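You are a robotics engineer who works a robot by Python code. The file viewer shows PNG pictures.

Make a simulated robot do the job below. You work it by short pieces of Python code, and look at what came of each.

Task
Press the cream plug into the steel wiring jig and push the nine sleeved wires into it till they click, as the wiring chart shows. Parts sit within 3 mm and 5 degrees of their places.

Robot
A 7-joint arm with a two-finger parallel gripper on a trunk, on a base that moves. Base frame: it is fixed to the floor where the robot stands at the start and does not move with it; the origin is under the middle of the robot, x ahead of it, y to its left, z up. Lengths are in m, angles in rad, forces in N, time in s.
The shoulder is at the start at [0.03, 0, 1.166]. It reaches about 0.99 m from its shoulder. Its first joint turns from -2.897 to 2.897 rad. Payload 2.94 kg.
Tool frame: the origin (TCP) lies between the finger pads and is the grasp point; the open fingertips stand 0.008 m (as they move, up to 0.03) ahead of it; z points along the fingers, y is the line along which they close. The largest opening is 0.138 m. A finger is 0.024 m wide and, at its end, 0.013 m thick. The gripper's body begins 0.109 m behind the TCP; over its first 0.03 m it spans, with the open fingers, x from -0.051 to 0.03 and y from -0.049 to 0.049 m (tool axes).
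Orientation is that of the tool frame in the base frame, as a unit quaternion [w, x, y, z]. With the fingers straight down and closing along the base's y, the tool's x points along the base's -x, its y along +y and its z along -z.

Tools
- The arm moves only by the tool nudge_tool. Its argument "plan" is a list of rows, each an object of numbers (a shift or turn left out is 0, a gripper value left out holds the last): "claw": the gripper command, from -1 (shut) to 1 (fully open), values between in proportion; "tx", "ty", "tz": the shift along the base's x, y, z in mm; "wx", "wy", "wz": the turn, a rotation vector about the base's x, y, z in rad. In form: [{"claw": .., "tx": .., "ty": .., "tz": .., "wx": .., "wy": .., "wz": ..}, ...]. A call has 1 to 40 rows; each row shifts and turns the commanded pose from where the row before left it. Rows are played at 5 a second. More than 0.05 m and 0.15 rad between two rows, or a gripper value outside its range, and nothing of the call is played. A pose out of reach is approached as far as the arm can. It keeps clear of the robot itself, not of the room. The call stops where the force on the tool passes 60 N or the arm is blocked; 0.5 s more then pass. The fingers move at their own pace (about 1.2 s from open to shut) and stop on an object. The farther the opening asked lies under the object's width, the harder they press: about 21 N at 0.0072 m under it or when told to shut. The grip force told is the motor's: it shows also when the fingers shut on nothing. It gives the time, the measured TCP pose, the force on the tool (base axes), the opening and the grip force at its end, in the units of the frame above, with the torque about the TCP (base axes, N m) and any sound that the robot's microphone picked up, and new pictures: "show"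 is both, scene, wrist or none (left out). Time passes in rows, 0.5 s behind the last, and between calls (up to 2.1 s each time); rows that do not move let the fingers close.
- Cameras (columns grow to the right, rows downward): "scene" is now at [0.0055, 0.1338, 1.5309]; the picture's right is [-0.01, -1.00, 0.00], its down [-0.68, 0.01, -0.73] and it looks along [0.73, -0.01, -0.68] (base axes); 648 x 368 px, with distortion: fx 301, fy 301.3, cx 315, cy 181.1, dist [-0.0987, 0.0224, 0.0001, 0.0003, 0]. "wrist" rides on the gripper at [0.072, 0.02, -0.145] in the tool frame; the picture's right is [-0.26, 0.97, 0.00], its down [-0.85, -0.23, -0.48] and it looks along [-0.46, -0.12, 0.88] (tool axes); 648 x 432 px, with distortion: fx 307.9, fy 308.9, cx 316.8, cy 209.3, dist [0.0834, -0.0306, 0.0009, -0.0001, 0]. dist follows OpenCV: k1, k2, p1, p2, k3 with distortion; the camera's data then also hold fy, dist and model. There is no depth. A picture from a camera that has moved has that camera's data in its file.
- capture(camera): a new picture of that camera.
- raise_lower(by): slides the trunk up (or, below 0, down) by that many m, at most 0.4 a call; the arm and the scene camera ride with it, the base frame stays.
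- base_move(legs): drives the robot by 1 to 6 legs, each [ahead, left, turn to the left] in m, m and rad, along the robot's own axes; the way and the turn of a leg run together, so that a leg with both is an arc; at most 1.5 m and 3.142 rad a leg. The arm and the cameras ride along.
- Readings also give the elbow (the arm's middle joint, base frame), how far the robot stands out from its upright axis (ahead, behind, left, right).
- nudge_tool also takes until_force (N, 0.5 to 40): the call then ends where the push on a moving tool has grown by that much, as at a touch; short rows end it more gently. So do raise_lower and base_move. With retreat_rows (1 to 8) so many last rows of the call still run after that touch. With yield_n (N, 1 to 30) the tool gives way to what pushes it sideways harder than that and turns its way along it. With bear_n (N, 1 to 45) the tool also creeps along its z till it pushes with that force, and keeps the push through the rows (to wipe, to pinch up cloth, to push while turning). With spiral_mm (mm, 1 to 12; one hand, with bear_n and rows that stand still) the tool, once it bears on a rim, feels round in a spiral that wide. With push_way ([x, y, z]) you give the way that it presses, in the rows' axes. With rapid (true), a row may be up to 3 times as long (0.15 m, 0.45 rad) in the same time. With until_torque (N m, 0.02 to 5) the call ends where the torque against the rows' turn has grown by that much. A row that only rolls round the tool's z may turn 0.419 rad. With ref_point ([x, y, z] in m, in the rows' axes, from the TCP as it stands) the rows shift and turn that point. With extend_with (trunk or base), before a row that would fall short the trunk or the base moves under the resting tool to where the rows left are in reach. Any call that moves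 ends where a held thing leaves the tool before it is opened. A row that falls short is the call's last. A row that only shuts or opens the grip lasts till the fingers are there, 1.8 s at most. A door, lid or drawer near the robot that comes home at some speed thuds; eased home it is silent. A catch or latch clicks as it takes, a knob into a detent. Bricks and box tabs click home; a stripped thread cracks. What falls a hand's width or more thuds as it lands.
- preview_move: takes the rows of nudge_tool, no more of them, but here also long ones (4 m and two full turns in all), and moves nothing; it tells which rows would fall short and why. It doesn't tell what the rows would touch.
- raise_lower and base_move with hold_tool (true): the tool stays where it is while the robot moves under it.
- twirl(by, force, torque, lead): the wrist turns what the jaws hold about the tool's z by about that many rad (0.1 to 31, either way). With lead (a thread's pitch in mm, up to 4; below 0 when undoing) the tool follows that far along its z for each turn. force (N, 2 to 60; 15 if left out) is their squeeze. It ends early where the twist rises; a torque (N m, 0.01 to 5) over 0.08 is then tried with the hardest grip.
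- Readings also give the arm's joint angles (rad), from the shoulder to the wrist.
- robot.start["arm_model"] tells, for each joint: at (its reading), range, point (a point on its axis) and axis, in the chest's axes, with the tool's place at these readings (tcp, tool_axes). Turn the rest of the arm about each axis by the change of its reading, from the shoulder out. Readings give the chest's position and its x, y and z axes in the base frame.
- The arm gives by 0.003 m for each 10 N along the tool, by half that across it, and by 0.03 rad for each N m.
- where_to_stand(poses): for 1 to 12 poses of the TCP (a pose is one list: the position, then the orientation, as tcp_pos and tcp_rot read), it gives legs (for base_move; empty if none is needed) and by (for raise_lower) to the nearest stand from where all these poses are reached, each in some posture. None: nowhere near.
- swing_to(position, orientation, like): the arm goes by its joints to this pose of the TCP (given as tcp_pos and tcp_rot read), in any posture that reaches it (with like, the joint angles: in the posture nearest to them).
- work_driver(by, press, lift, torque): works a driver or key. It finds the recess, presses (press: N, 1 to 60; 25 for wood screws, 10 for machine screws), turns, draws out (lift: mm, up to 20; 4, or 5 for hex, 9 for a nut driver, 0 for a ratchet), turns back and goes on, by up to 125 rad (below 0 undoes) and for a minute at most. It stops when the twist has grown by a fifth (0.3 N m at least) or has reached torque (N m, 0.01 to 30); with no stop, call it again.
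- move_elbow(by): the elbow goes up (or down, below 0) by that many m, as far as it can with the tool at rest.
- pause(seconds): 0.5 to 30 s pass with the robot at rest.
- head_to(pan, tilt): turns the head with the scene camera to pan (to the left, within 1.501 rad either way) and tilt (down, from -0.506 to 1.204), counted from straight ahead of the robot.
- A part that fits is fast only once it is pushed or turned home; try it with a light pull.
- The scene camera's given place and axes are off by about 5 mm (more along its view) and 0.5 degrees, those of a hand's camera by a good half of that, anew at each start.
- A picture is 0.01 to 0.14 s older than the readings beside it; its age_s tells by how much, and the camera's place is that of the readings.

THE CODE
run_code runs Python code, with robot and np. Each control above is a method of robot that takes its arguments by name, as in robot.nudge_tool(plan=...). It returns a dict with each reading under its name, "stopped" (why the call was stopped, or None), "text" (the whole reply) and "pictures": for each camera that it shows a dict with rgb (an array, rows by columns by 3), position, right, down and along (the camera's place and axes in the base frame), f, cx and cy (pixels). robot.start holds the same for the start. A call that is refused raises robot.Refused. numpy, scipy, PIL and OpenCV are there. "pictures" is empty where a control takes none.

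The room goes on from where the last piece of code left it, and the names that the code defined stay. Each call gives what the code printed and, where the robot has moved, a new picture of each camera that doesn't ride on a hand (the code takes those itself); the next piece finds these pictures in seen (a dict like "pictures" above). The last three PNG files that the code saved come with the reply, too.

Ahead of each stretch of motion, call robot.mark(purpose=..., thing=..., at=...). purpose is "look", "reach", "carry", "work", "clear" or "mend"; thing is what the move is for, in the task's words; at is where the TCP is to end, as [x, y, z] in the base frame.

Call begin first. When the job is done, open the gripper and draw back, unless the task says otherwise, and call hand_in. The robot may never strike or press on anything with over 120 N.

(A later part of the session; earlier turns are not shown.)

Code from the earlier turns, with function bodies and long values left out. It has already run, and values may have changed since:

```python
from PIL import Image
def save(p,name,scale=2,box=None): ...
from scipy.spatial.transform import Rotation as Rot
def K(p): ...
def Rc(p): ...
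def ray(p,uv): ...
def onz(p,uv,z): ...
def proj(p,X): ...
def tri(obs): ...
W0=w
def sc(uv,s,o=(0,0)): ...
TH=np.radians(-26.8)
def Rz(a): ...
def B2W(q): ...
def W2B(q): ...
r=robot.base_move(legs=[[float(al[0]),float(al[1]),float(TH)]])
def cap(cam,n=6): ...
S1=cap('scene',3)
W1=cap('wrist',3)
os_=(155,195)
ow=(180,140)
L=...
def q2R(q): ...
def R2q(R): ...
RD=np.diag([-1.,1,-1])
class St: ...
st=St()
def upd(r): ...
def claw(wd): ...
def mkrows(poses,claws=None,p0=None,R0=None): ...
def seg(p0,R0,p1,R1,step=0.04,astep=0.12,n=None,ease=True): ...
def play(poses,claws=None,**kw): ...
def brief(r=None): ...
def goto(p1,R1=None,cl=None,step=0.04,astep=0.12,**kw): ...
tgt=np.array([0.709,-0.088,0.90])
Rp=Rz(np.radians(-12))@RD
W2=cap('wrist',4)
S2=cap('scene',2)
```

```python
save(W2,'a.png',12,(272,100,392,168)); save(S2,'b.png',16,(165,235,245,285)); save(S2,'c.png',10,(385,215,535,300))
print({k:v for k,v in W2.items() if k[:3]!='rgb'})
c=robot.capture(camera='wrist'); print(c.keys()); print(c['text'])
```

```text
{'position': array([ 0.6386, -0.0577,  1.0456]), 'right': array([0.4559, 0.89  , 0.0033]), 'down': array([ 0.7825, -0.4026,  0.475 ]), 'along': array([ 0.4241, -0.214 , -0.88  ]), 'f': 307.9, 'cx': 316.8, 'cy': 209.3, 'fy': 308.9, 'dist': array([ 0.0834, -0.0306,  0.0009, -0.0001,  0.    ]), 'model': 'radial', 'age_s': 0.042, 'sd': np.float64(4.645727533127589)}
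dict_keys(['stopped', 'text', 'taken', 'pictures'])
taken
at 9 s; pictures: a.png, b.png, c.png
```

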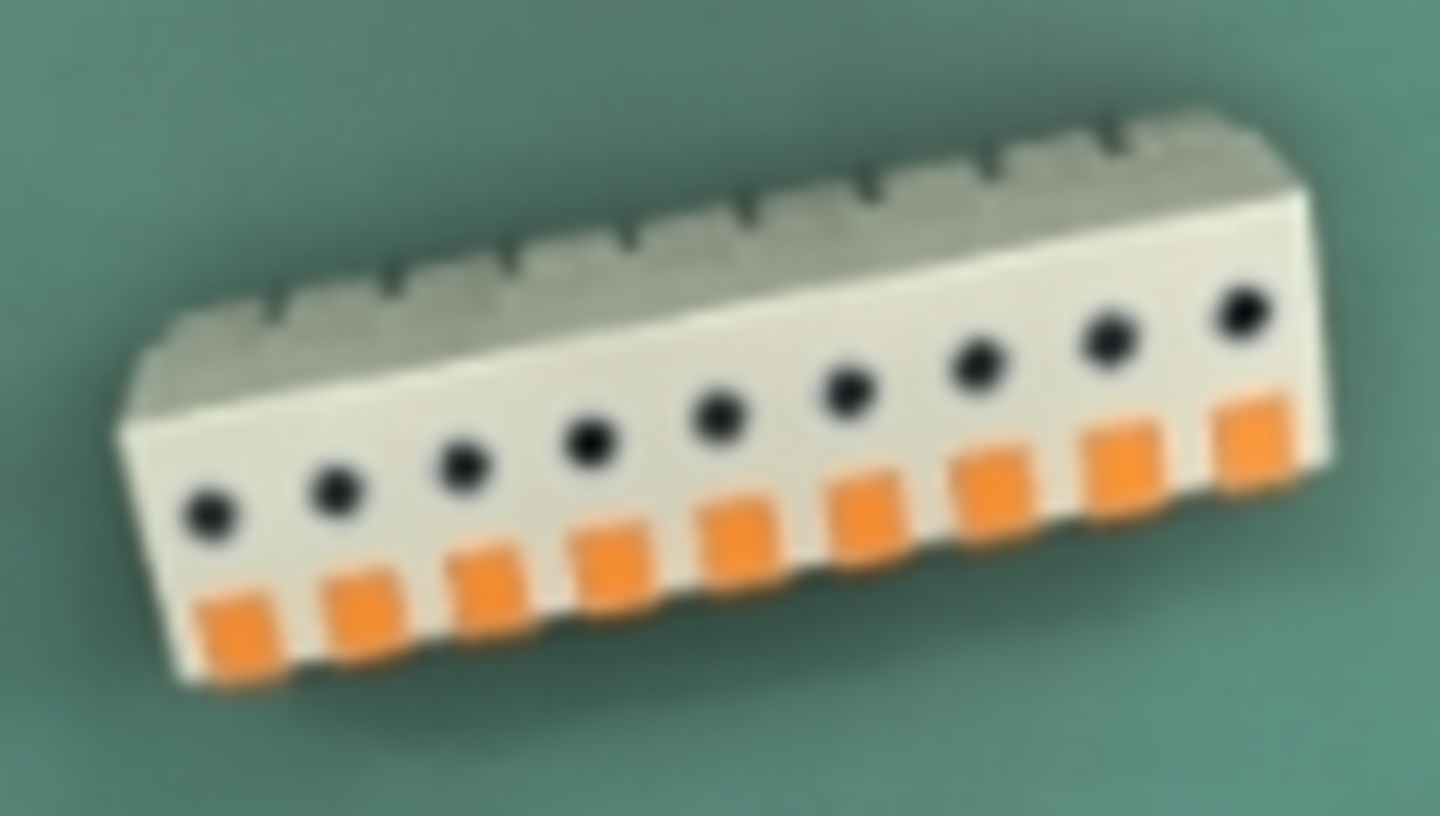

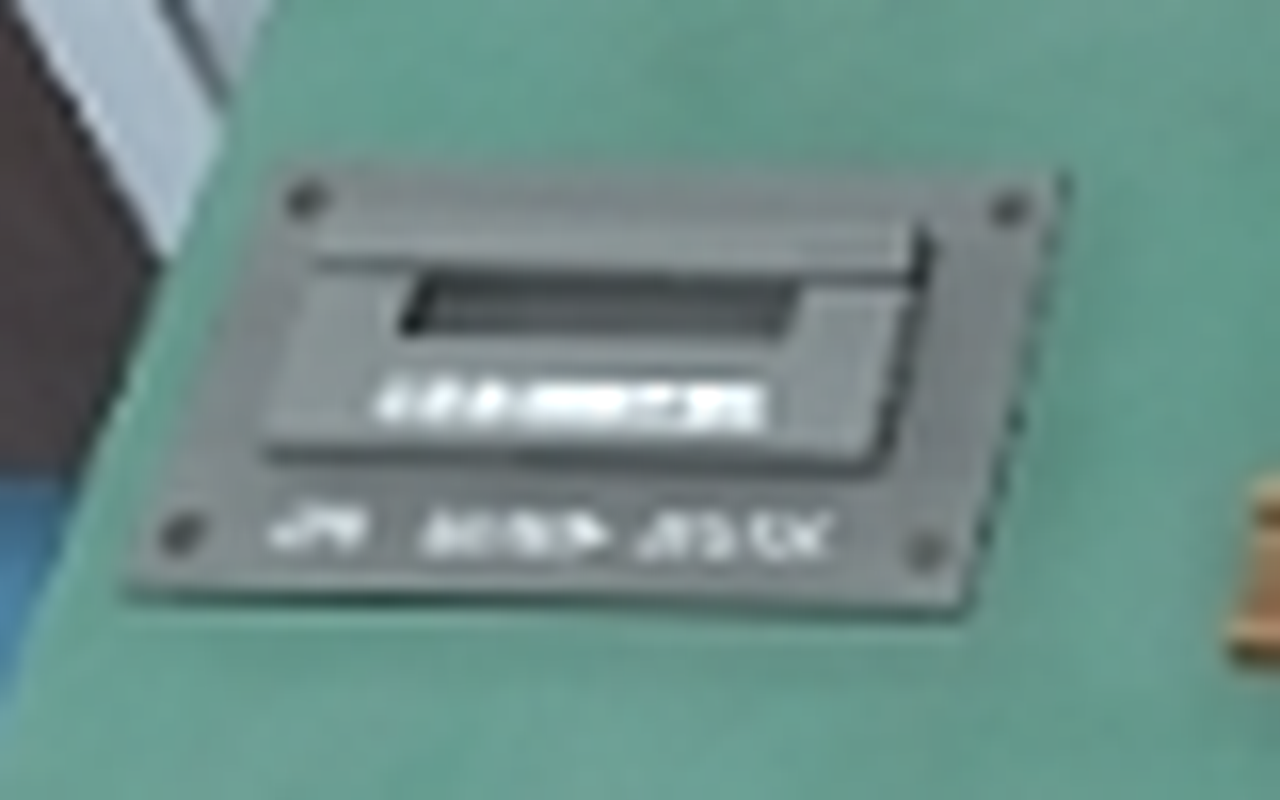

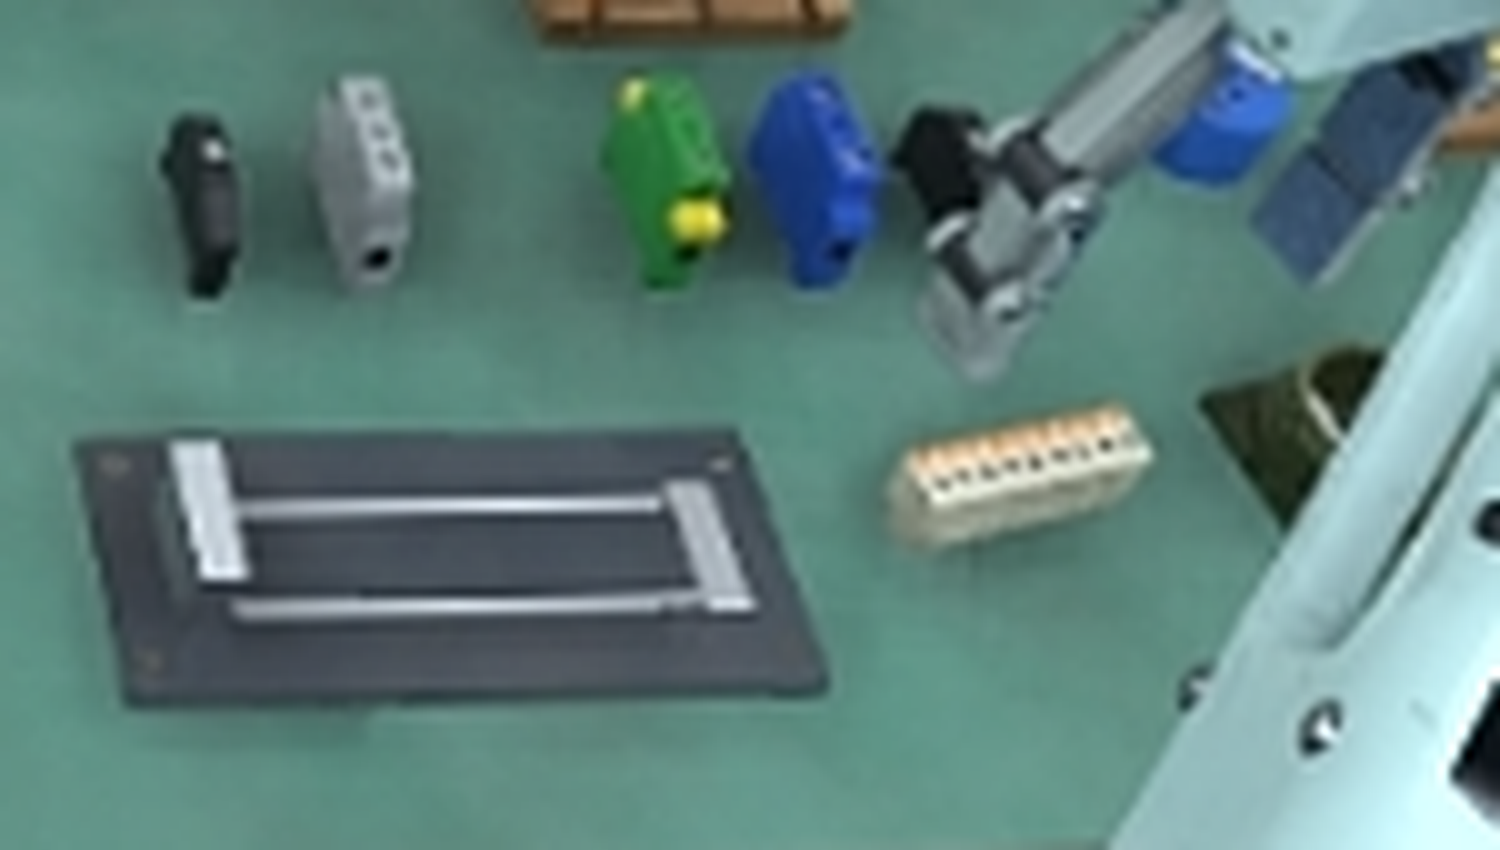

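```python
from scipy.optimize import least_squares
from scipy import ndimage as ndi
def blob(p,uv,rad=4,dark=True):
    g=p['rgbf'][...,0]; uv=np.array(uv,float)
    for _ in range(6):
        yy,xx=np.mgrid[-rad:rad+.01:.25,-rad:rad+.01:.25]; m=xx**2+yy**2<=rad**2
        v=ndi.map_coordinates(g,[yy+uv[1],xx+uv[0]],order=1)
        lo,hi=v[m].min(),np.percentile(v[m],90); wt=np.clip((lo+0.6*(hi-lo))-v,0,None)*m
        uv=uv+np.array([(wt*xx).sum(),(wt*yy).sum()])/wt.sum()
    return uv
o2=(272,100)
H2=np.array([blob(W2,sc((211+(1243-211)*i/8,515+(312-515)*i/8),12,o2)) for i in range(9)]);print(H2)
o3=(385,215)
for n,a,b in [('plug top FL',(931,508),sc((1309,189),12,o2)),('plug top FR',(1155,457),sc((117,432),12,o2)),('plug top BL',(902,458),sc((1335,465),12,o2)),('plug top BR',(1121,404),sc((181,687),12,o2)),('screw FR',(793,650),sc((892,122),2)),('stop FR',(757,608),sc((916,156),2)),('stop BR',(706,480),sc((892,272),2)),('green corner',(1198,402),sc((477,336),2)),('yellow',(699,215),sc((842,467),2))]:
    X,e=tri([(S2,sc(a,10,o3)),(W2,b)]); print(n,X,np.round(e,1).ravel())
for z in (0.805,0.81,0.815):
    P=np.array([onz(W2,h,z) for h in H2]); d=P[-1]-P[0]; print(z,P.mean(0),np.linalg.norm(np.diff(P,axis=0),axis=1)*1000,np.degrees(np.arctan2(-d[0],d[1])))
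    C=np.array([onz(W2,sc(c,12,o2),z) for c in [(1309,189),(117,432),(181,687),(1335,465)]]); print(C.mean(0),np.linalg.norm(C-np.roll(C,1,0),axis=1))
```

```text
[[289.0633 142.4937]
 [299.6148 140.5434]
 [310.2018 138.4392]
 [320.7455 136.4423]
 [331.5056 134.3162]
 [342.2874 132.2422]
 [353.061  130.0023]
 [364.0296 127.9433]
 [375.1537 125.6133]]
plug top FL [ 0.694  -0.0392  0.8354] [-0.6 -0.8 -1.4 -3.5]
plug top FR [ 0.674  -0.1033  0.84  ] [-0.8 -0.9 -2.4 -4.1]
plug top BL [ 0.7085 -0.0433  0.8368] [-0.5 -0.8 -1.1 -3.3]
plug top BR [ 0.6887 -0.1067  0.8425] [-0.5 -0.6 -1.3 -2.7]
screw FR [0.6865 0.0124 0.8164] [-0.6 -0.9 -1.4 -4. ]
stop FR [0.699  0.0152 0.8213] [-0.6 -0.9 -1.2 -3.8]
stop BR [ 0.7338 -0.0017  0.8213] [-0.3 -0.6 -0.7 -2.4]
green corner [ 0.6848 -0.1505  0.818 ] [-0.7 -0.8 -2.  -3.3]
yellow [ 0.7895 -0.0452  0.8459] [-0.  -0.  -0.  -0.1]
0.805 [ 0.7007 -0.0757  0.805 ] [8.5389 8.5429 8.4379 8.5639 8.5091 8.4521 8.5088 8.5703] -16.18870868061942
[ 0.7027 -0.0762  0.805 ] [0.0178 0.0776 0.0175 0.0777]
0.81 [ 0.6994 -0.0753  0.81  ] [8.3615 8.3654 8.2625 8.3859 8.3323 8.2765 8.332  8.3922] -16.188708680619364
[ 0.7014 -0.0758  0.81  ] [0.0174 0.076  0.0171 0.0761]
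0.815 [ 0.6981 -0.075   0.815 ] [8.184  8.1879 8.0872 8.2079 8.1554 8.1008 8.1552 8.2141] -16.18870868061939
[ 0.7001 -0.0755  0.815 ] [0.017  0.0743 0.0168 0.0745]
at 9 s; pictures: none, as the robot has not moved
```

```python
def camtool(pic,r):
    R=q2R(r['tcp_rot']); return R.T@(pic['position']-np.array(r['tcp_pos'])),R.T@Rc(pic)
for pic,rr in [(W0,robot.start),(W1,st.log[0]),(W2,st.log[1])]:
    a,b=camtool(pic,rr); print(a,Rot.from_matrix(b).as_rotvec())
Rp=Rz(np.radians(-16.2))@RD
goto([0.696,-0.0745,0.868],Rp,claw(0.095),step=0.02); brief()
W3=cap('wrist',4); a,b=camtool(W3,st.r); print(a,Rot.from_matrix(b).as_rotvec()); save(W3,'a.png',2)
```

```text
[ 0.0721  0.0182 -0.1455] [-0.3499 -0.4544  1.7918]
[ 0.0723  0.0199 -0.1457] [-0.3457 -0.4554  1.796 ]
[ 0.0725  0.0181 -0.1461] [-0.3467 -0.4556  1.7886]
t 9.7 B [0.6541 0.2467 0.8671] err mm [-0.7 -0.6 -0.9] rot [ 0.003 -0.001 -0.002] F [-0.4  0.5  0.5] w 0.0947 0.0 stop None {"joints allow a turn about the tool's z of": [4.712, -2.793]}
[ 0.0719  0.018  -0.1448] [-0.3499 -0.4512  1.7946]
at 10 s; pictures: scene, a.png
```

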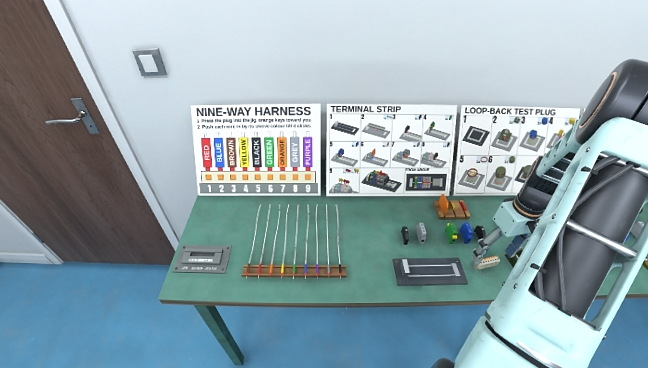

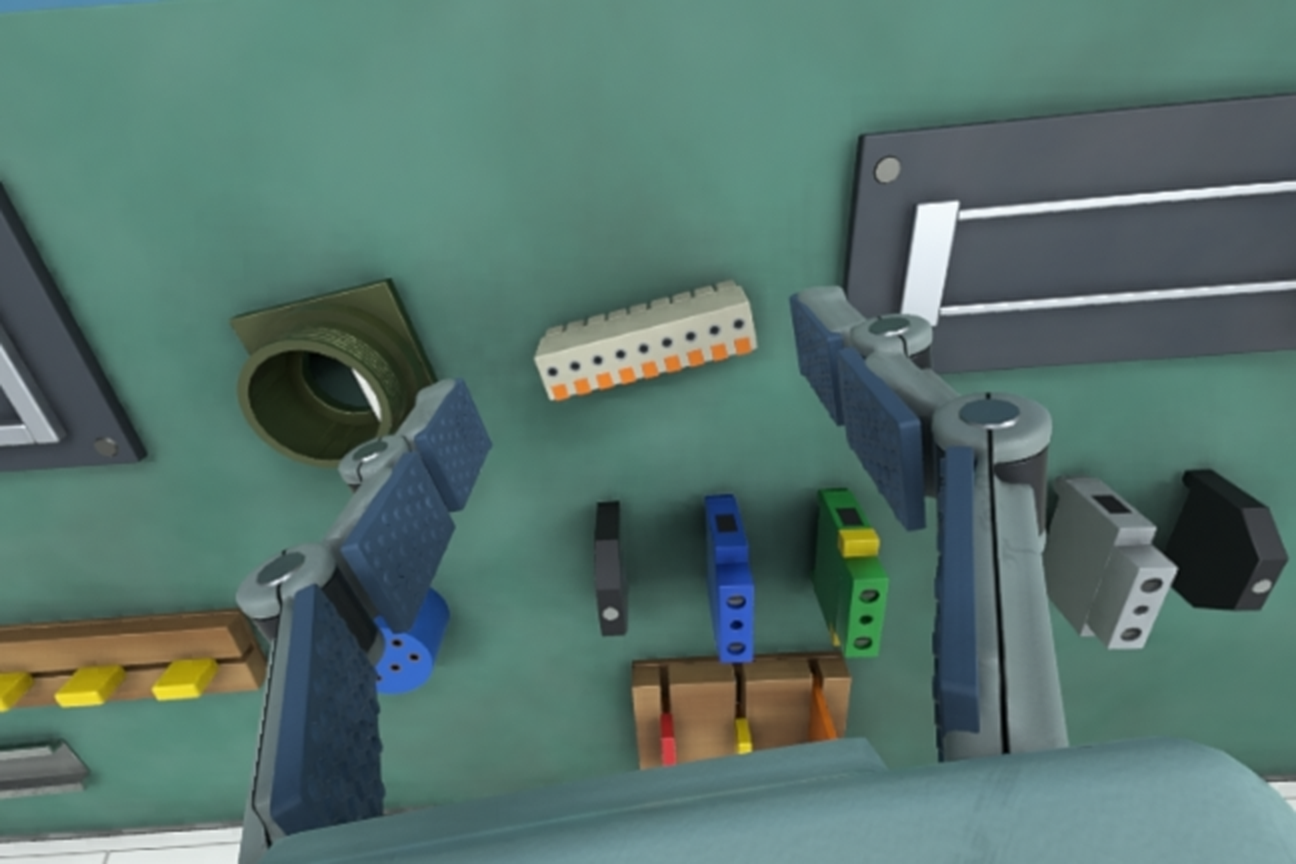

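```python
ps=[robot.capture(camera='wrist')['pictures']['wrist'] for _ in range(4)]
print(W3['position'],W3['right'],W3['along'],W3['sd'])
for q in ps:
    q['rgbf']=q['rgb'].astype(float); print(q['position'],q['right'],q['along'],q['age_s'],q['rgb'].mean(),blob(q,sc((643,349),2)),np.std(q['rgbf']-ps[0]['rgbf']))
print(blob(W3,sc((643,349),2)))
W3=cap('wrist',4)
H3=np.array([blob(W3,sc((552+(738-552)*i/8,371+(324-371)*i/8),2)) for i in range(9)])
def holesW(x): 
    return np.array([x[:3]+np.array([-np.sin(x[3]),np.cos(x[3]),0])*x[4]*(i-4) for i in range(9)])
f=lambda x: np.r_[(proj(W2,holesW(x))-H2).ravel(),(proj(W3,holesW(x))-H3).ravel()]
o=least_squares(f,[.696,-.075,.83,-.28,.0076],x_scale=1e-3);print(o.x,o.fun.reshape(2,9,2).mean(1))
for z in (.82,.83,.84):
    print(z,[np.linalg.norm(onz(Wk,Hk[0],z)-onz(Wk,Hk[8],z))/8*1000 for Wk,Hk in ((W2,H2),(W3,H3))])
for a,b in [((892,122),(887,169)),((148,335),(107,446)),((477,336),(440,399)),((282,217),(231,321))]: print(tri([(W2,sc(a,2)),(W3,sc(b,2))]))
save(W3,'a.png',6,(190,125,450,275))
```

```text
[ 0.6308 -0.0374  1.0118] [0.5229 0.8523 0.0061] [ 0.4087 -0.2445 -0.8793] 4.2408833235119445
[ 0.6308 -0.0374  1.0118] [0.5229 0.8523 0.0061] [ 0.4087 -0.2445 -0.8793] 0.027 102.75793514708124 [321.3829 173.9025] 0.0
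[ 0.6308 -0.0374  1.0118] [0.5229 0.8523 0.0061] [ 0.4087 -0.2445 -0.8793] 0.027 110.65503424592288 [321.3894 173.9103] 2.605051772955641
[ 0.6308 -0.0374  1.0118] [0.5229 0.8523 0.0061] [ 0.4087 -0.2445 -0.8793] 0.027 110.67087358062795 [321.3868 173.9038] 2.6094395619639186
[ 0.6308 -0.0374  1.0118] [0.5229 0.8523 0.0061] [ 0.4087 -0.2445 -0.8793] 0.027 103.46302964487121 [321.3887 173.9093] 1.131015204108104
[321.3817 173.9083]
[ 0.6964 -0.0737  0.8245 -0.2839  0.0078] [[ 1.1915  0.6281]
 [-1.1149 -0.494 ]]
0.82 [np.float64(7.984386267981937), np.float64(7.992421511309926)]
0.83 [np.float64(7.6304684369543665), np.float64(7.57571548882244)]
0.84 [np.float64(7.2765506059268), np.float64(7.159009466334958)]
(array([0.69  , 0.0138, 0.8147]), [array([1.2742, 0.0137]), array([-1.4538,  0.0561])])
(array([ 0.6326, -0.2808,  0.7936]), [array([0.9901, 0.6543]), array([-1.1257, -0.5479])])
(array([ 0.6946, -0.1715,  0.7685]), [array([-2.8571, -3.1737]), array([3.352 , 3.0619])])
(array([ 0.6212, -0.1938,  0.8029]), [array([1.3394, 1.1307]), array([-1.5882, -0.9946])])
at 10 s; pictures: a.png
```

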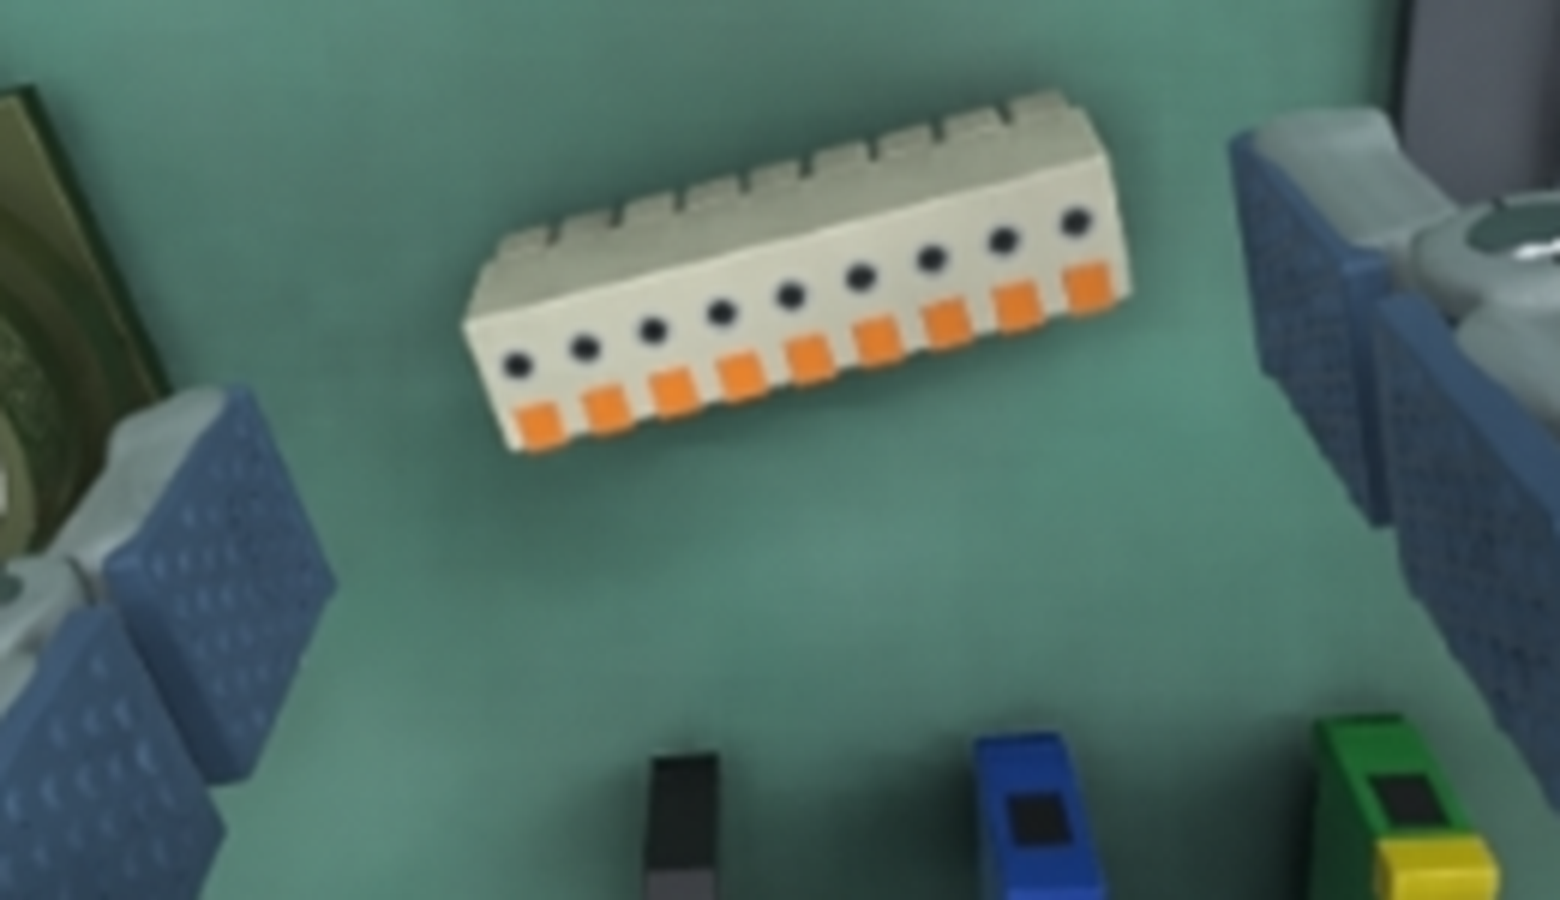

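```python
CT_p=np.array([0.072,0.0186,-0.1453]); CT_R=Rot.from_rotvec([-0.348,-0.454,1.7928]).as_matrix()
def mkcam(pos,R,base=None):
    q=dict(base if base is not None else W3); q['position']=np.array(pos); q['right'],q['down'],q['along']=R.T; return q
TC=mkcam(CT_p,CT_R)
o4=(190,125)
for z in (0.018,0.022,0.026):
    print(z,[np.round(onz(TC,sc(c,6,o4),z)[:2]*1000,1) for c in [(243,387),(337,585),(1229,143),(1262,371)]])
for z in (0.006,0.008,0.01):
    print(z,[np.round(onz(TC,sc(c,2),z)[:2]*1000,1) for c in [(372,421),(410,492),(893,294),(897,377)]])
def montage(items,name,cols=2):
    ims=[]
    for p,box,s in items:
        im=Image.fromarray(p['rgb'] if isinstance(p,dict) else p).crop(box); ims.append(im.resize((int(im.width*s),int(im.height*s)),Image.BICUBIC))
    w=max(i.width for i in ims);h=max(i.height for i in ims); M=Image.new('RGB',(w*cols,h*((len(ims)+cols-1)//cols)))
    for k,i in enumerate(ims): M.paste(i,((k%cols)*w,(k//cols)*h))
    M.save(name)
montage([(W0,(140,200,220,290),8),(W0,(430,135,510,225),8),(W3,(190,180,270,270),8),(W3,(380,135,460,225),8)],'a.png')
```

```text
0.018 [array([ 12.6, -49.4]), array([-10.5, -48.9]), array([11.7, 45.9]), array([-11.5,  45.7])]
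0.022 [array([ 11.1, -51.1]), array([-12.6, -50.5]), array([10.2, 46.5]), array([-13.5,  46.4])]
0.026 [array([  9.6, -52.7]), array([-14.6, -52.2]), array([ 8.7, 47.2]), array([-15.6,  47. ])]
0.006 [array([ 11.3, -72.7]), array([-13.3, -72.9]), array([10.1, 68.5]), array([-13.1,  68. ])]
0.008 [array([ 10.5, -73.9]), array([-14.4, -74.1]), array([ 9.3, 69.2]), array([-14.2,  68.7])]
0.01 [array([  9.7, -75.1]), array([-15.6, -75.3]), array([ 8.5, 69.8]), array([-15.4,  69.4])]
at 10 s; pictures: a.png
```

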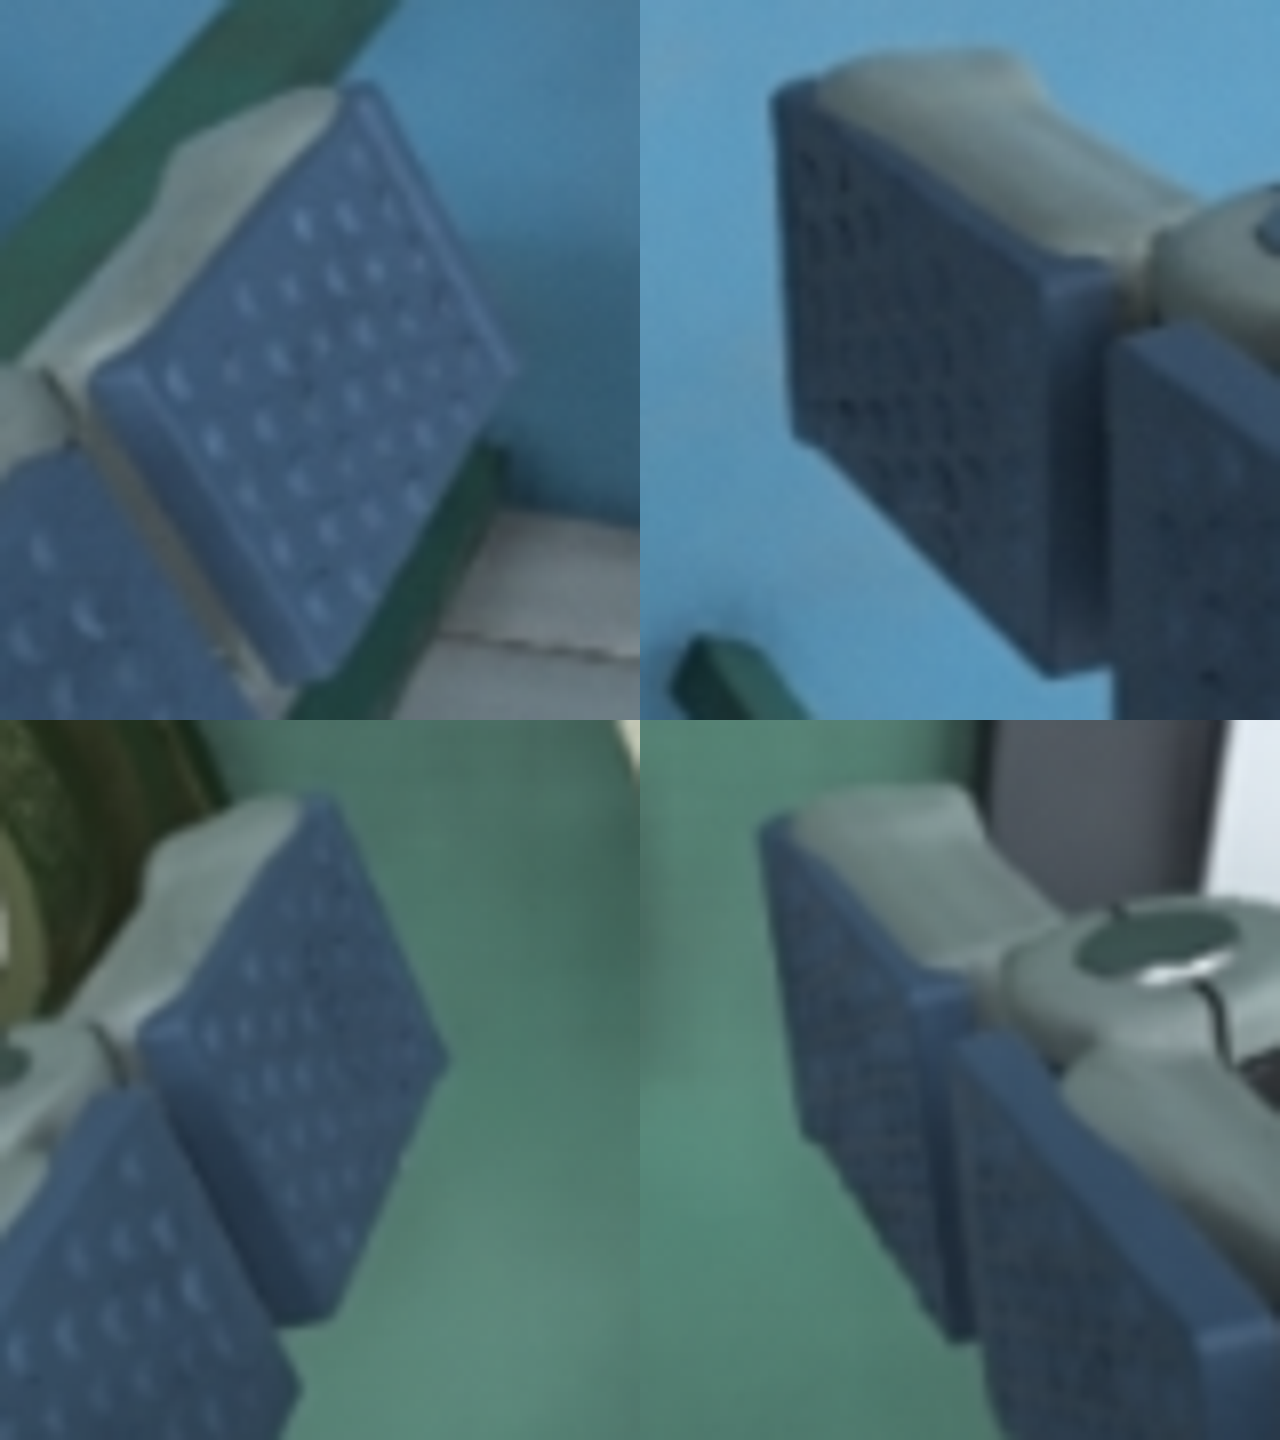

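```python
CT_p0=CT_p.copy(); DC=np.array([0,0.0017,0.0]); TC=mkcam(CT_p0+DC,CT_R)
def toolpose(pic):
    R=Rc(pic)@CT_R.T; return pic['position']-R@CT_p0,R
def fixcam(pic,p=None,R=None):
    if p is None: p,R=toolpose(pic)
    return mkcam(p+R@TC['position'],R@Rc(TC),pic)
PITCH=0.00762
for Wk,Hk,s_,o_,pts in [(W3,H3,6,o4,[(1109,155),(463,322),(509,450),(1132,295),(1085,108),(488,263),(1062,90),(503,235)]),(W2,H2,12,o2,[(1309,189),(117,432),(181,687),(1335,465),(1265,132),(148,350),(1215,108),(181,313)])]:
    Wf=fixcam(Wk)
    o=least_squares(lambda x:(proj(Wf,holesW(np.r_[x,PITCH]))-Hk).ravel(),[.696,-.075,.83,-.28],x_scale=1e-3); x=o.x; print(x,np.abs(o.fun).max())
    Rpl=Rz(x[3]); C=np.array([Rpl.T@(onz(Wf,sc(c,s_,o_),x[2])-x[:3]) for c in pts[:4]]); print(C*1000)
    for h in (0.012,0.015,0.018,0.021,0.024,0.027,.03): print(h,[np.round((Rpl.T@(onz(Wf,sc(c,s_,o_),x[2]-h)-x[:3]))[:2]*1000,1) for c in pts[4:]])
    tp,tR=toolpose(Wk); print('centre',x[:3]+Rpl@C.mean(0),'tool',tp,tR.T@(x[:3]+Rpl@C.mean(0)-tp))
print(st.p,st.cp)
```

```text
[ 0.696  -0.0708  0.8289 -0.285 ] 0.09355337474562475
[[ -6.0838  35.0538   0.    ]
 [ -6.2679 -34.4192   0.    ]
 [  9.3954 -34.6721   0.    ]
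 [  9.5625  34.768    0.    ]]
0.012 [array([-7.5, 34.8]), array([ -7.9, -32.6]), array([-10.1,  32.8]), array([-10.6, -29.9])]
0.015 [array([-6.5, 35.1]), array([ -6.9, -33.4]), array([-9.2, 33. ]), array([ -9.6, -30.6])]
0.018 [array([-5.6, 35.4]), array([ -5.9, -34.1]), array([-8.2, 33.3]), array([ -8.7, -31.3])]
0.021 [array([-4.6, 35.7]), array([ -4.9, -34.8]), array([-7.2, 33.6]), array([ -7.7, -32. ])]
0.024 [array([-3.6, 36. ]), array([ -4. , -35.6]), array([-6.3, 33.8]), array([ -6.8, -32.7])]
0.027 [array([-2.6, 36.3]), array([ -3. , -36.3]), array([-5.3, 34.1]), array([ -5.8, -33.4])]
0.03 [array([-1.6, 36.6]), array([ -2., -37.]), array([-4.4, 34.4]), array([ -4.9, -34.1])]
centre [ 0.6977 -0.0711  0.8289] tool [ 0.6951 -0.0748  0.8665] [-0.0014  0.0042  0.0376]
[ 0.6945 -0.0722  0.8301 -0.2826] 0.06867785275024119
[[ -6.1473  34.7699   0.    ]
 [ -5.8214 -34.6919   0.    ]
 [  9.838  -34.689    0.    ]
 [  9.7713  34.915    0.    ]]
0.012 [array([-7. , 34.4]), array([ -7.4, -33.5]), array([-9. , 31.7]), array([ -9.2, -31. ])]
0.015 [array([-6.4, 34.9]), array([ -6.7, -34. ]), array([-8.3, 32.1]), array([ -8.5, -31.4])]
0.018 [array([-5.7, 35.4]), array([ -6.1, -34.4]), array([-7.7, 32.5]), array([ -7.9, -31.9])]
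0.021 [array([-5. , 35.8]), array([ -5.4, -34.9]), array([-7. , 32.9]), array([ -7.2, -32.3])]
0.024 [array([-4.3, 36.3]), array([ -4.7, -35.3]), array([-6.4, 33.4]), array([ -6.6, -32.7])]
0.027 [array([-3.7, 36.7]), array([ -4.1, -35.7]), array([-5.7, 33.8]), array([ -6. , -33.1])]
0.03 [array([-3. , 37.2]), array([ -3.4, -36.2]), array([-5.1, 34.2]), array([ -5.3, -33.5])]
centre [ 0.6964 -0.0726  0.8301] tool [ 0.7052 -0.0904  0.9002] [0.0122 0.0153 0.0701]
[ 0.6951 -0.0747  0.8671] [ 0.696  -0.0745  0.868 ]
at 10 s; pictures: none, as the robot has not moved
```

```python
tgt=st.cp+st.cR@np.array([-0.0012,0.0040,0.0236])
ps=seg(st.cp,st.cR,tgt,st.cR,n=3); cl=[claw(0.086)]*len(ps)
ps+= [ps[-1]]*3; cl+=[claw(0.086),-1,-1]
play(ps,cl); brief()
W4=cap('wrist',4); save(W4,'a.png',6,(190,125,450,275))
```

```text
t 11.8 B [0.6537 0.2516 0.8439] err mm [-1.6  0.1 -0.5] rot [ 0.002  0.001 -0.002] F [ 0.1 -0.3  0.2] w 0.0697 20.8 stop None {'mean force': [-0.02, 0.16, 0.18], "joints allow a turn about the tool's z of": [4.712, -2.967]}
at 12 s; pictures: scene, a.png
```

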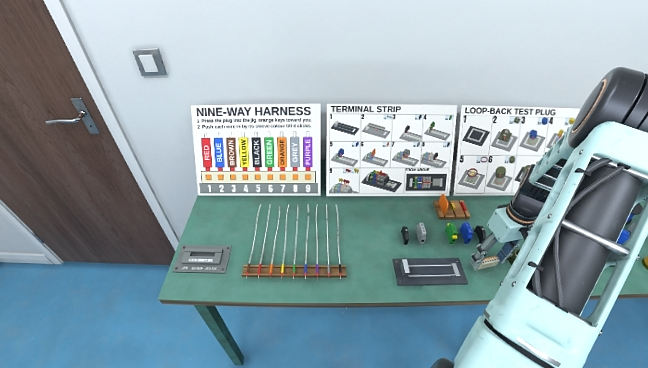

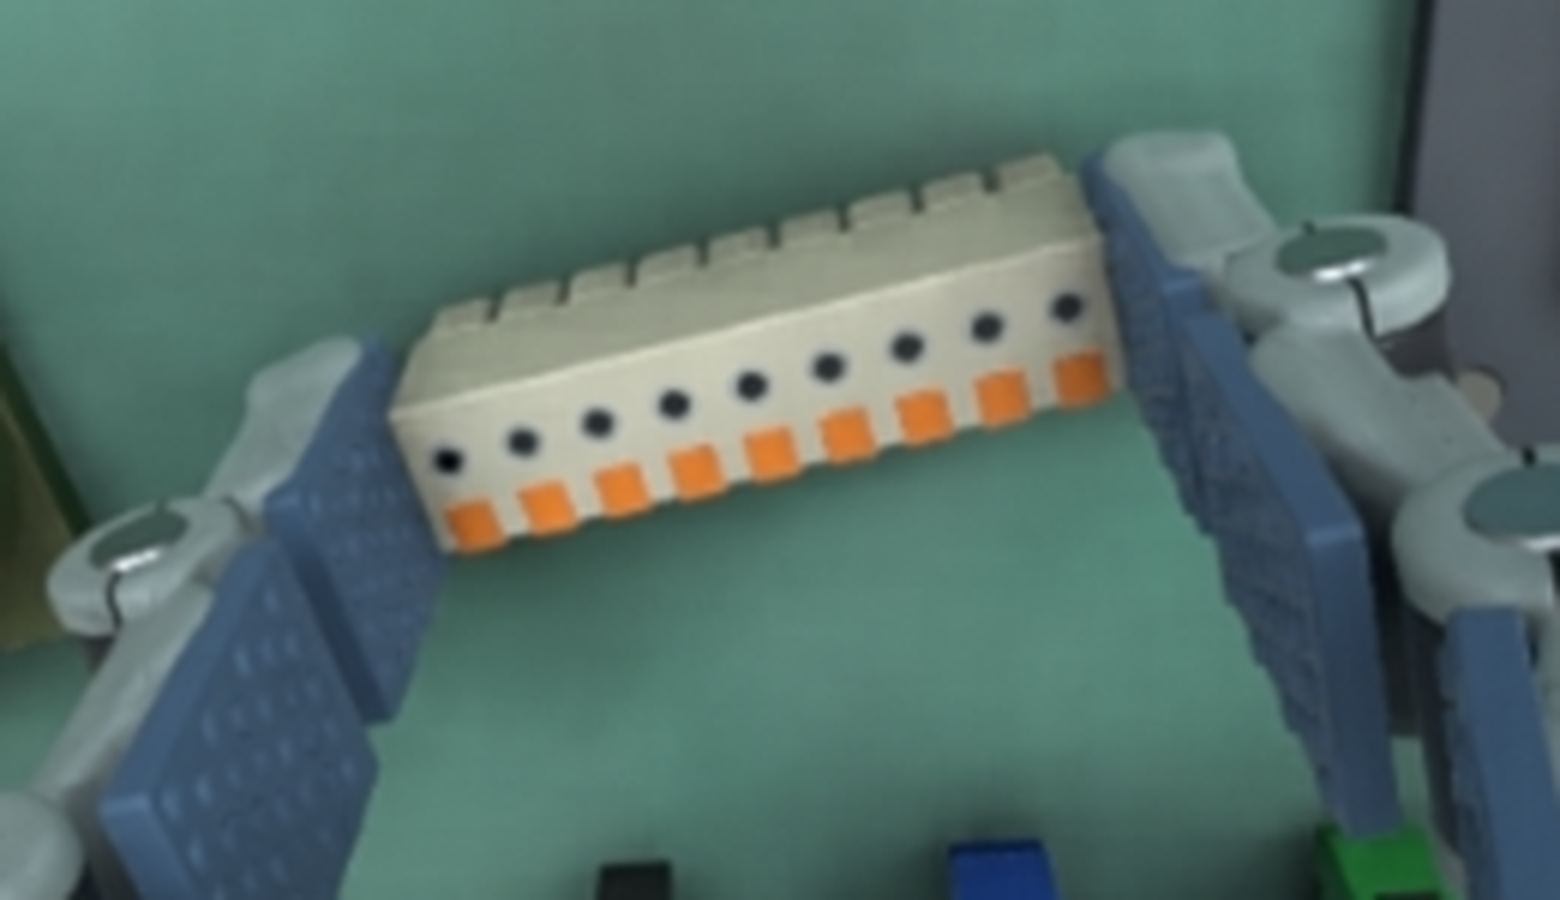

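```python
o5=(165,235)
for n,uv,z in [('slotFL',(398,338),.815),('slotFR',(783,345),.815),('slotBL',(422,270),.818),('slotBR',(800,283),.818),('sFL',(181,533),.805),('sFR',(924,551),.805),('sBL',(306,198),.805),('sBR',(1008,208),.805)]:
    print(n,W2B(onz(S2,sc(uv,16,o5),z)))
for n,a,b in L:
    z=.805 if n[:5] in('plate','screw') else .815
    print(n,W2B(onz(S1,sc(a,7,os_),z)),W2B(onz(W1,sc(b,5,ow),z)))
print('black',W2B(onz(S1,sc((1296,515),7,os_),.815)),'chart',W2B(onz(S2,(260,196),.80)),'edge',W2B(onz(S1,sc((25,728),7,os_),.80)),W2B(onz(S1,sc((1400,760),7,os_),.80)),'tail',W2B(onz(S1,sc((1000,67),7,os_),.80)))
AM=robot.start['arm_model']; JR=np.array(AM['range'])
def fk(q):
    R=np.eye(3);t=np.zeros(3);pts=[]
    for i in range(7):
        a=np.array(AM['axis'][i]);a/=np.linalg.norm(a);pt=np.array(AM['point'][i]); pts.append(R@pt+t)
        Ri=Rot.from_rotvec(a*(q[i]-AM['at'][i])).as_matrix(); t=R@(pt-Ri@pt)+t; R=R@Ri
    return R@np.array(AM['tcp'])+t,R@np.array(AM['tool_axes']).T,np.array(pts)
def ik(p,R,q0,reg=0.01,mid=0.0):
    def f(q):
        a,b,_=fk(q); return np.r_[(a-p)*3,Rot.from_matrix(b@R.T).as_rotvec(),reg*(q-q0),mid*((q-JR.mean(1))/(np.ptp(JR,axis=1)/2))**3]
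    o=least_squares(f,np.clip(q0,JR[:,0]+1e-3,JR[:,1]-1e-3),bounds=JR.T); return o.x,np.linalg.norm(o.fun[:6])
def Rpick(b): return np.array([[-np.cos(b),0,np.sin(b)],[0,1,0],[-np.sin(b),0,-np.cos(b)]]).T
def Rins(b): return np.array([[0,-np.sin(b),-np.cos(b)],[-1,0,0],[0,np.cos(b),-np.sin(b)]]).T
b=np.radians(40);G=np.array([-0.009,0,0.024])
for bu,bv,bz in [(.22,.58,1.166),(.22,.75,1.166),(.26,.75,1.166),(.26,.8,1.23),(.26,.7,1.23)]:
    print(bu,bv,bz); c=np.array([bu,bv,bz])
    for n,g,R in [('pickL',[.645,.89,.815],Rpick(b)),('pickR',[.645,.65,.815],Rpick(b)),('ins1',[.69,1.06,.86],Rins(b)),('ins9',[.69,1.0,.86],Rins(b)),('plug',[.69,1.03,.82],RD)]:
        q,e=ik(np.array(g)-R@G-c,R,np.array([0,.6,0,1.5,0,1,0]),0.003,0.01); print('  ',n,np.round(q,2),round(e,4),fk(q)[2][3]+c)
```

```text
slotFL [0.6831 1.0657 0.815 ]
slotFR [0.6829 0.9964 0.815 ]
slotBL [0.6953 1.0639 0.818 ]
slotBR [0.6937 0.9951 0.818 ]
sFL [0.6494 1.0977 0.805 ]
sFR [0.6486 0.9663 0.805 ]
sBL [0.719  1.0966 0.805 ]
sBR [0.7188 0.9658 0.805 ]
plate FR [0.639  0.9565 0.805 ] [0.6382 0.9679 0.805 ]
plate BR [0.7267 0.956  0.805 ] [0.7276 0.9673 0.805 ]
screw FR [0.6485 0.9656 0.805 ] [0.6477 0.976  0.805 ]
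screw BR [0.7186 0.9654 0.805 ] [0.718 0.975 0.805]
block FR top [0.6632 0.9761 0.815 ] [0.661  0.9877 0.815 ]
wall FR top [0.6995 0.9771 0.815 ] [0.6978 0.9872 0.815 ]
wall BR top [0.7082 0.9773 0.815 ] [0.7085 0.9874 0.815 ]
slot FR [0.6845 0.9963 0.815 ] [0.6839 1.0061 0.815 ]
brown tip [0.618  0.8941 0.815 ] [0.6172 0.9047 0.815 ]
brown end [0.6607 0.8933 0.815 ] [0.662 0.904 0.815]
yellow tip [0.6167 0.8017 0.815 ] [0.6158 0.8116 0.815 ]
yellow front [0.6322 0.801  0.815 ] [0.6326 0.8113 0.815 ]
green end [0.6605 0.7697 0.815 ] [0.6607 0.7793 0.815 ]
green front [0.6319 0.7699 0.815 ] [0.6327 0.7803 0.815 ]
green tip [0.6164 0.77   0.815 ] [0.6152 0.7804 0.815 ]
blue end [0.6601 0.739  0.815 ] [0.6602 0.7483 0.815 ]
purple end [0.66   0.7085 0.815 ] [0.6591 0.7175 0.815 ]
grey tip [0.6162 0.6789 0.815 ] [0.6142 0.6875 0.815 ]
black [0.6465 0.6465 0.815 ] chart [0.9313 0.8988 0.8   ] edge [0.561  1.1188 0.8   ] [0.5549 0.6136 0.8   ] tail [0.8937 0.7698 0.8   ]
0.22 0.58 1.166
   pickL [-0.4   1.31  0.2   0.92  0.13  1.54  0.47] 0.0002 [0.5751 0.7257 1.2281]
   pickR [-0.09  1.1   0.05  1.36  0.04  1.37  0.11] 0.0001 [0.585  0.611  1.2985]
   ins1 [ 0.18  1.33  0.99  1.7  -0.47  0.18 -1.01] 0.0 [0.6035 0.5444 1.2334]
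   ins9 [ 0.34  1.33  1.01  1.8  -0.48  0.21 -1.08] 0.0 [0.5931 0.4883 1.2341]
   plug [-0.82  1.06 -0.02  1.2   0.02  0.88  0.79] 0.0 [0.4767 0.8211 1.3118]
0.22 0.75 1.166
   pickL [-0.17  1.13  0.1   1.3   0.07  1.39  0.22] 0.0001 [0.5843 0.8126 1.2887]
   pickR [ 0.12  1.11 -0.07  1.34 -0.05  1.38 -0.15] 0.0001 [0.5848 0.7056 1.2952]
   ins1 [ 0.63  1.34  1.03  1.92 -0.44  0.32 -1.29] 0.0 [0.5532 0.5647 1.2329]
   ins9 [ 0.78  1.33  1.04  1.94 -0.39  0.4  -1.42] 0.0 [0.5233 0.5231 1.2336]
   plug [-0.6   0.83 -0.03  1.71  0.04  0.6   0.54] 0.0 [0.4878 0.9119 1.3851]
0.26 0.75 1.166
   pickL [-0.18  1.05  0.11  1.49  0.08  1.28  0.22] 0.0 [0.6134 0.8129 1.315 ]
   pickR [ 0.13  1.03 -0.08  1.53 -0.06  1.27 -0.16] 0.0 [0.6138 0.7053 1.3207]
   ins1 [ 0.67  1.31  1.03  2.06 -0.56  0.22 -1.17] 0.0001 [0.5855 0.5552 1.24  ]
   ins9 [ 0.83  1.32  1.03  2.08 -0.5   0.32 -1.33] 0.0001 [0.5505 0.5096 1.2377]
   plug [-0.66  0.77 -0.04  1.84  0.06  0.53  0.57] 0.0 [0.5087 0.9166 1.4009]
0.26 0.8 1.23
   pickL [-0.12  1.18  0.06  1.46  0.06  1.2   0.13] 0.0 [0.6327 0.8449 1.3363]
   pickR [ 0.21  1.2  -0.1   1.4  -0.09  1.22 -0.21] 0.0 [0.6299 0.7252 1.328 ]
   ins1 [ 0.76  1.45  0.94  2.   -0.55  0.26 -1.39] 0.0001 [0.5696 0.5718 1.2528]
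   ins9 [ 0.9   1.44  0.93  2.   -0.48  0.37 -1.55] 0.0001 [0.5338 0.5342 1.2553]
   plug [-0.58  0.88 -0.06  1.9   0.13  0.36  0.42] 0.0 [0.5419 0.9628 1.432 ]
0.26 0.7 1.23
   pickL [-0.26  1.23  0.12  1.34  0.11  1.25  0.27] 0.0 [0.6272 0.7948 1.3199]
   pickR [ 0.07  1.17 -0.03  1.48 -0.03  1.19 -0.07] 0.0 [0.6337 0.6751 1.3394]
   ins1 [ 0.49  1.44  0.93  1.93 -0.67  0.12 -1.09] 0.0001 [0.6206 0.5559 1.2559]
   ins9 [ 0.66  1.45  0.94  1.98 -0.6   0.2  -1.27] 0.0001 [0.592  0.5025 1.2529]
   plug [-0.75  0.96 -0.07  1.68  0.11  0.5   0.61] 0.0 [0.5221 0.9132 1.4072]
at 12 s; pictures: none, as the robot has not moved
```

```python
jig=B2W([0.688,1.036,0.85])
robot.mark(purpose='carry',thing='cream plug',at=list(jig))
goto(st.cp+B2W([0,0.01,0.075])); brief()
r=upd(robot.base_move(legs=[[0.0,0.28,0.0]])); st.cp=st.p.copy(); st.cR=st.R.copy(); brief(); print(r['robot x, y, heading'])
S3=r['pictures']['scene']
Rj=Rz(TH+np.pi)@RD
ps=seg(st.cp,st.cR,B2W([0.686,1.036,0.885]),Rj,0.04,0.14)
print(len(ps),robot.preview_move(plan=mkrows(ps))['text'])
save(S3,'a.png',6,(250,190,480,310))
```

```text
t 12.7 B [0.6507 0.2615 0.9215] err mm [-4.6  0.   2.1] rot [ 0.003 -0.001 -0.002] F [ 0.1 -0.3 -0.4] w 0.0697 21.0 stop None {"joints allow a turn about the tool's z of": [4.538, -2.967]}
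t 15.8 B [0.6511 0.5472 0.9203] err mm [0. 0. 0.] rot [0. 0. 0.] F [ 0.1 -0.2 -0.9] w 0.0697 20.4 stop None {}
[0.5787, 0.6716, -0.445]
24 every row is in reach
at 16 s; pictures: scene, a.png
```

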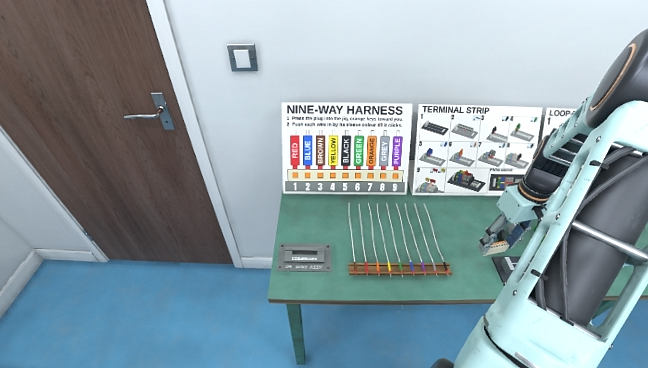

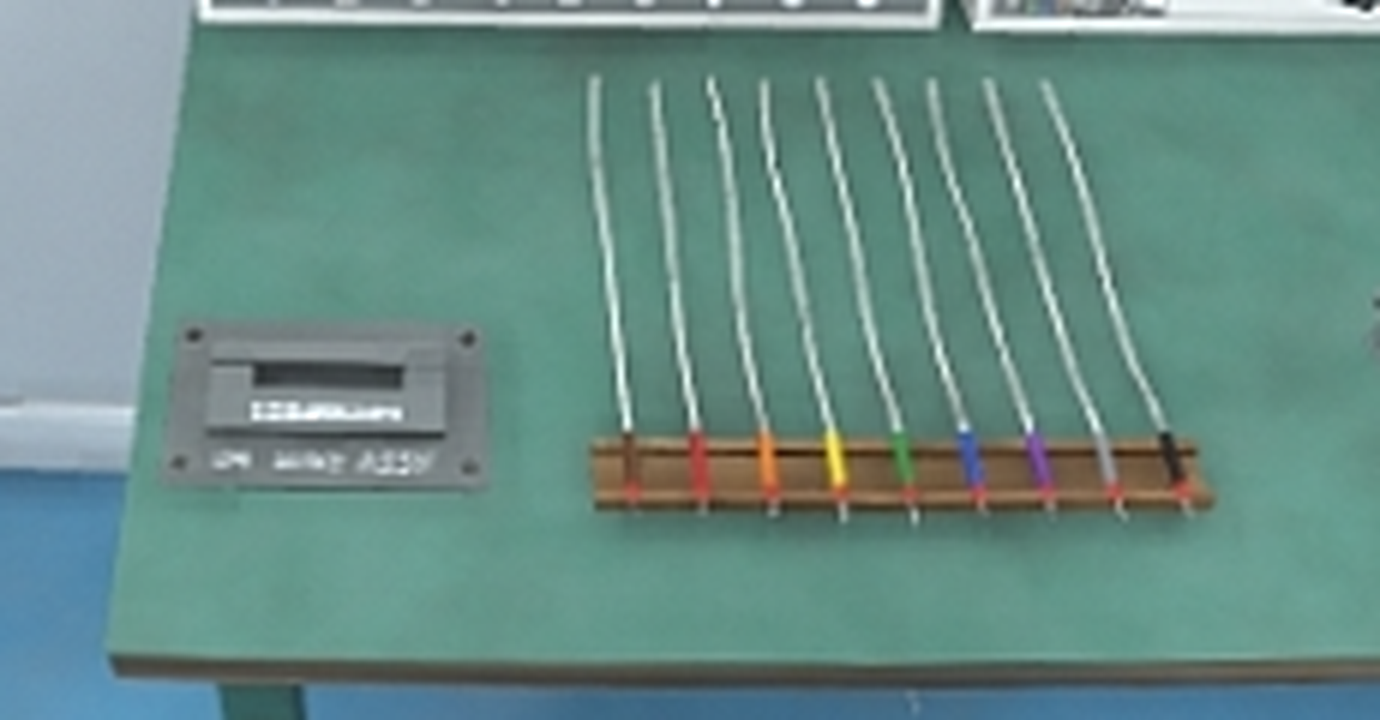

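```python
play(ps[:9]+[ps[8]]); brief(); W5=cap('wrist',3); r5=st.r
play(ps[9:]+[ps[-1]]*2); brief(); W6=cap('wrist',4); r6=st.r; print(st.r['joint angles'])
save(W5,'a.png',2.5); save(W6,'b.png',2.5)
```

```text
t 18.1 B [0.6614 0.7275 0.9053] err mm [-2.5  1.1 -2.1] rot [0.003 0.001 0.003] F [ 0.8  0.1 -1.7] w 0.0697 21.0 stop None {"joints allow a turn about the tool's z of": [5.411, -2.269]}
t 21.5 B [0.6871 1.0363 0.8838] err mm [ 1.1  0.3 -1.2] rot [ 0.001  0.002 -0.005] F [0.4 1.  0.1] w 0.0697 20.9 stop None {'mean force': [-0.17, 0.43, -0.61], "joints allow a turn about the tool's z of": [6.283, -1.047]}
[0.197, 0.819, 0.709, 1.864, -0.761, 0.756, -2.173]
at 22 s; pictures: scene, a.png, b.png
```

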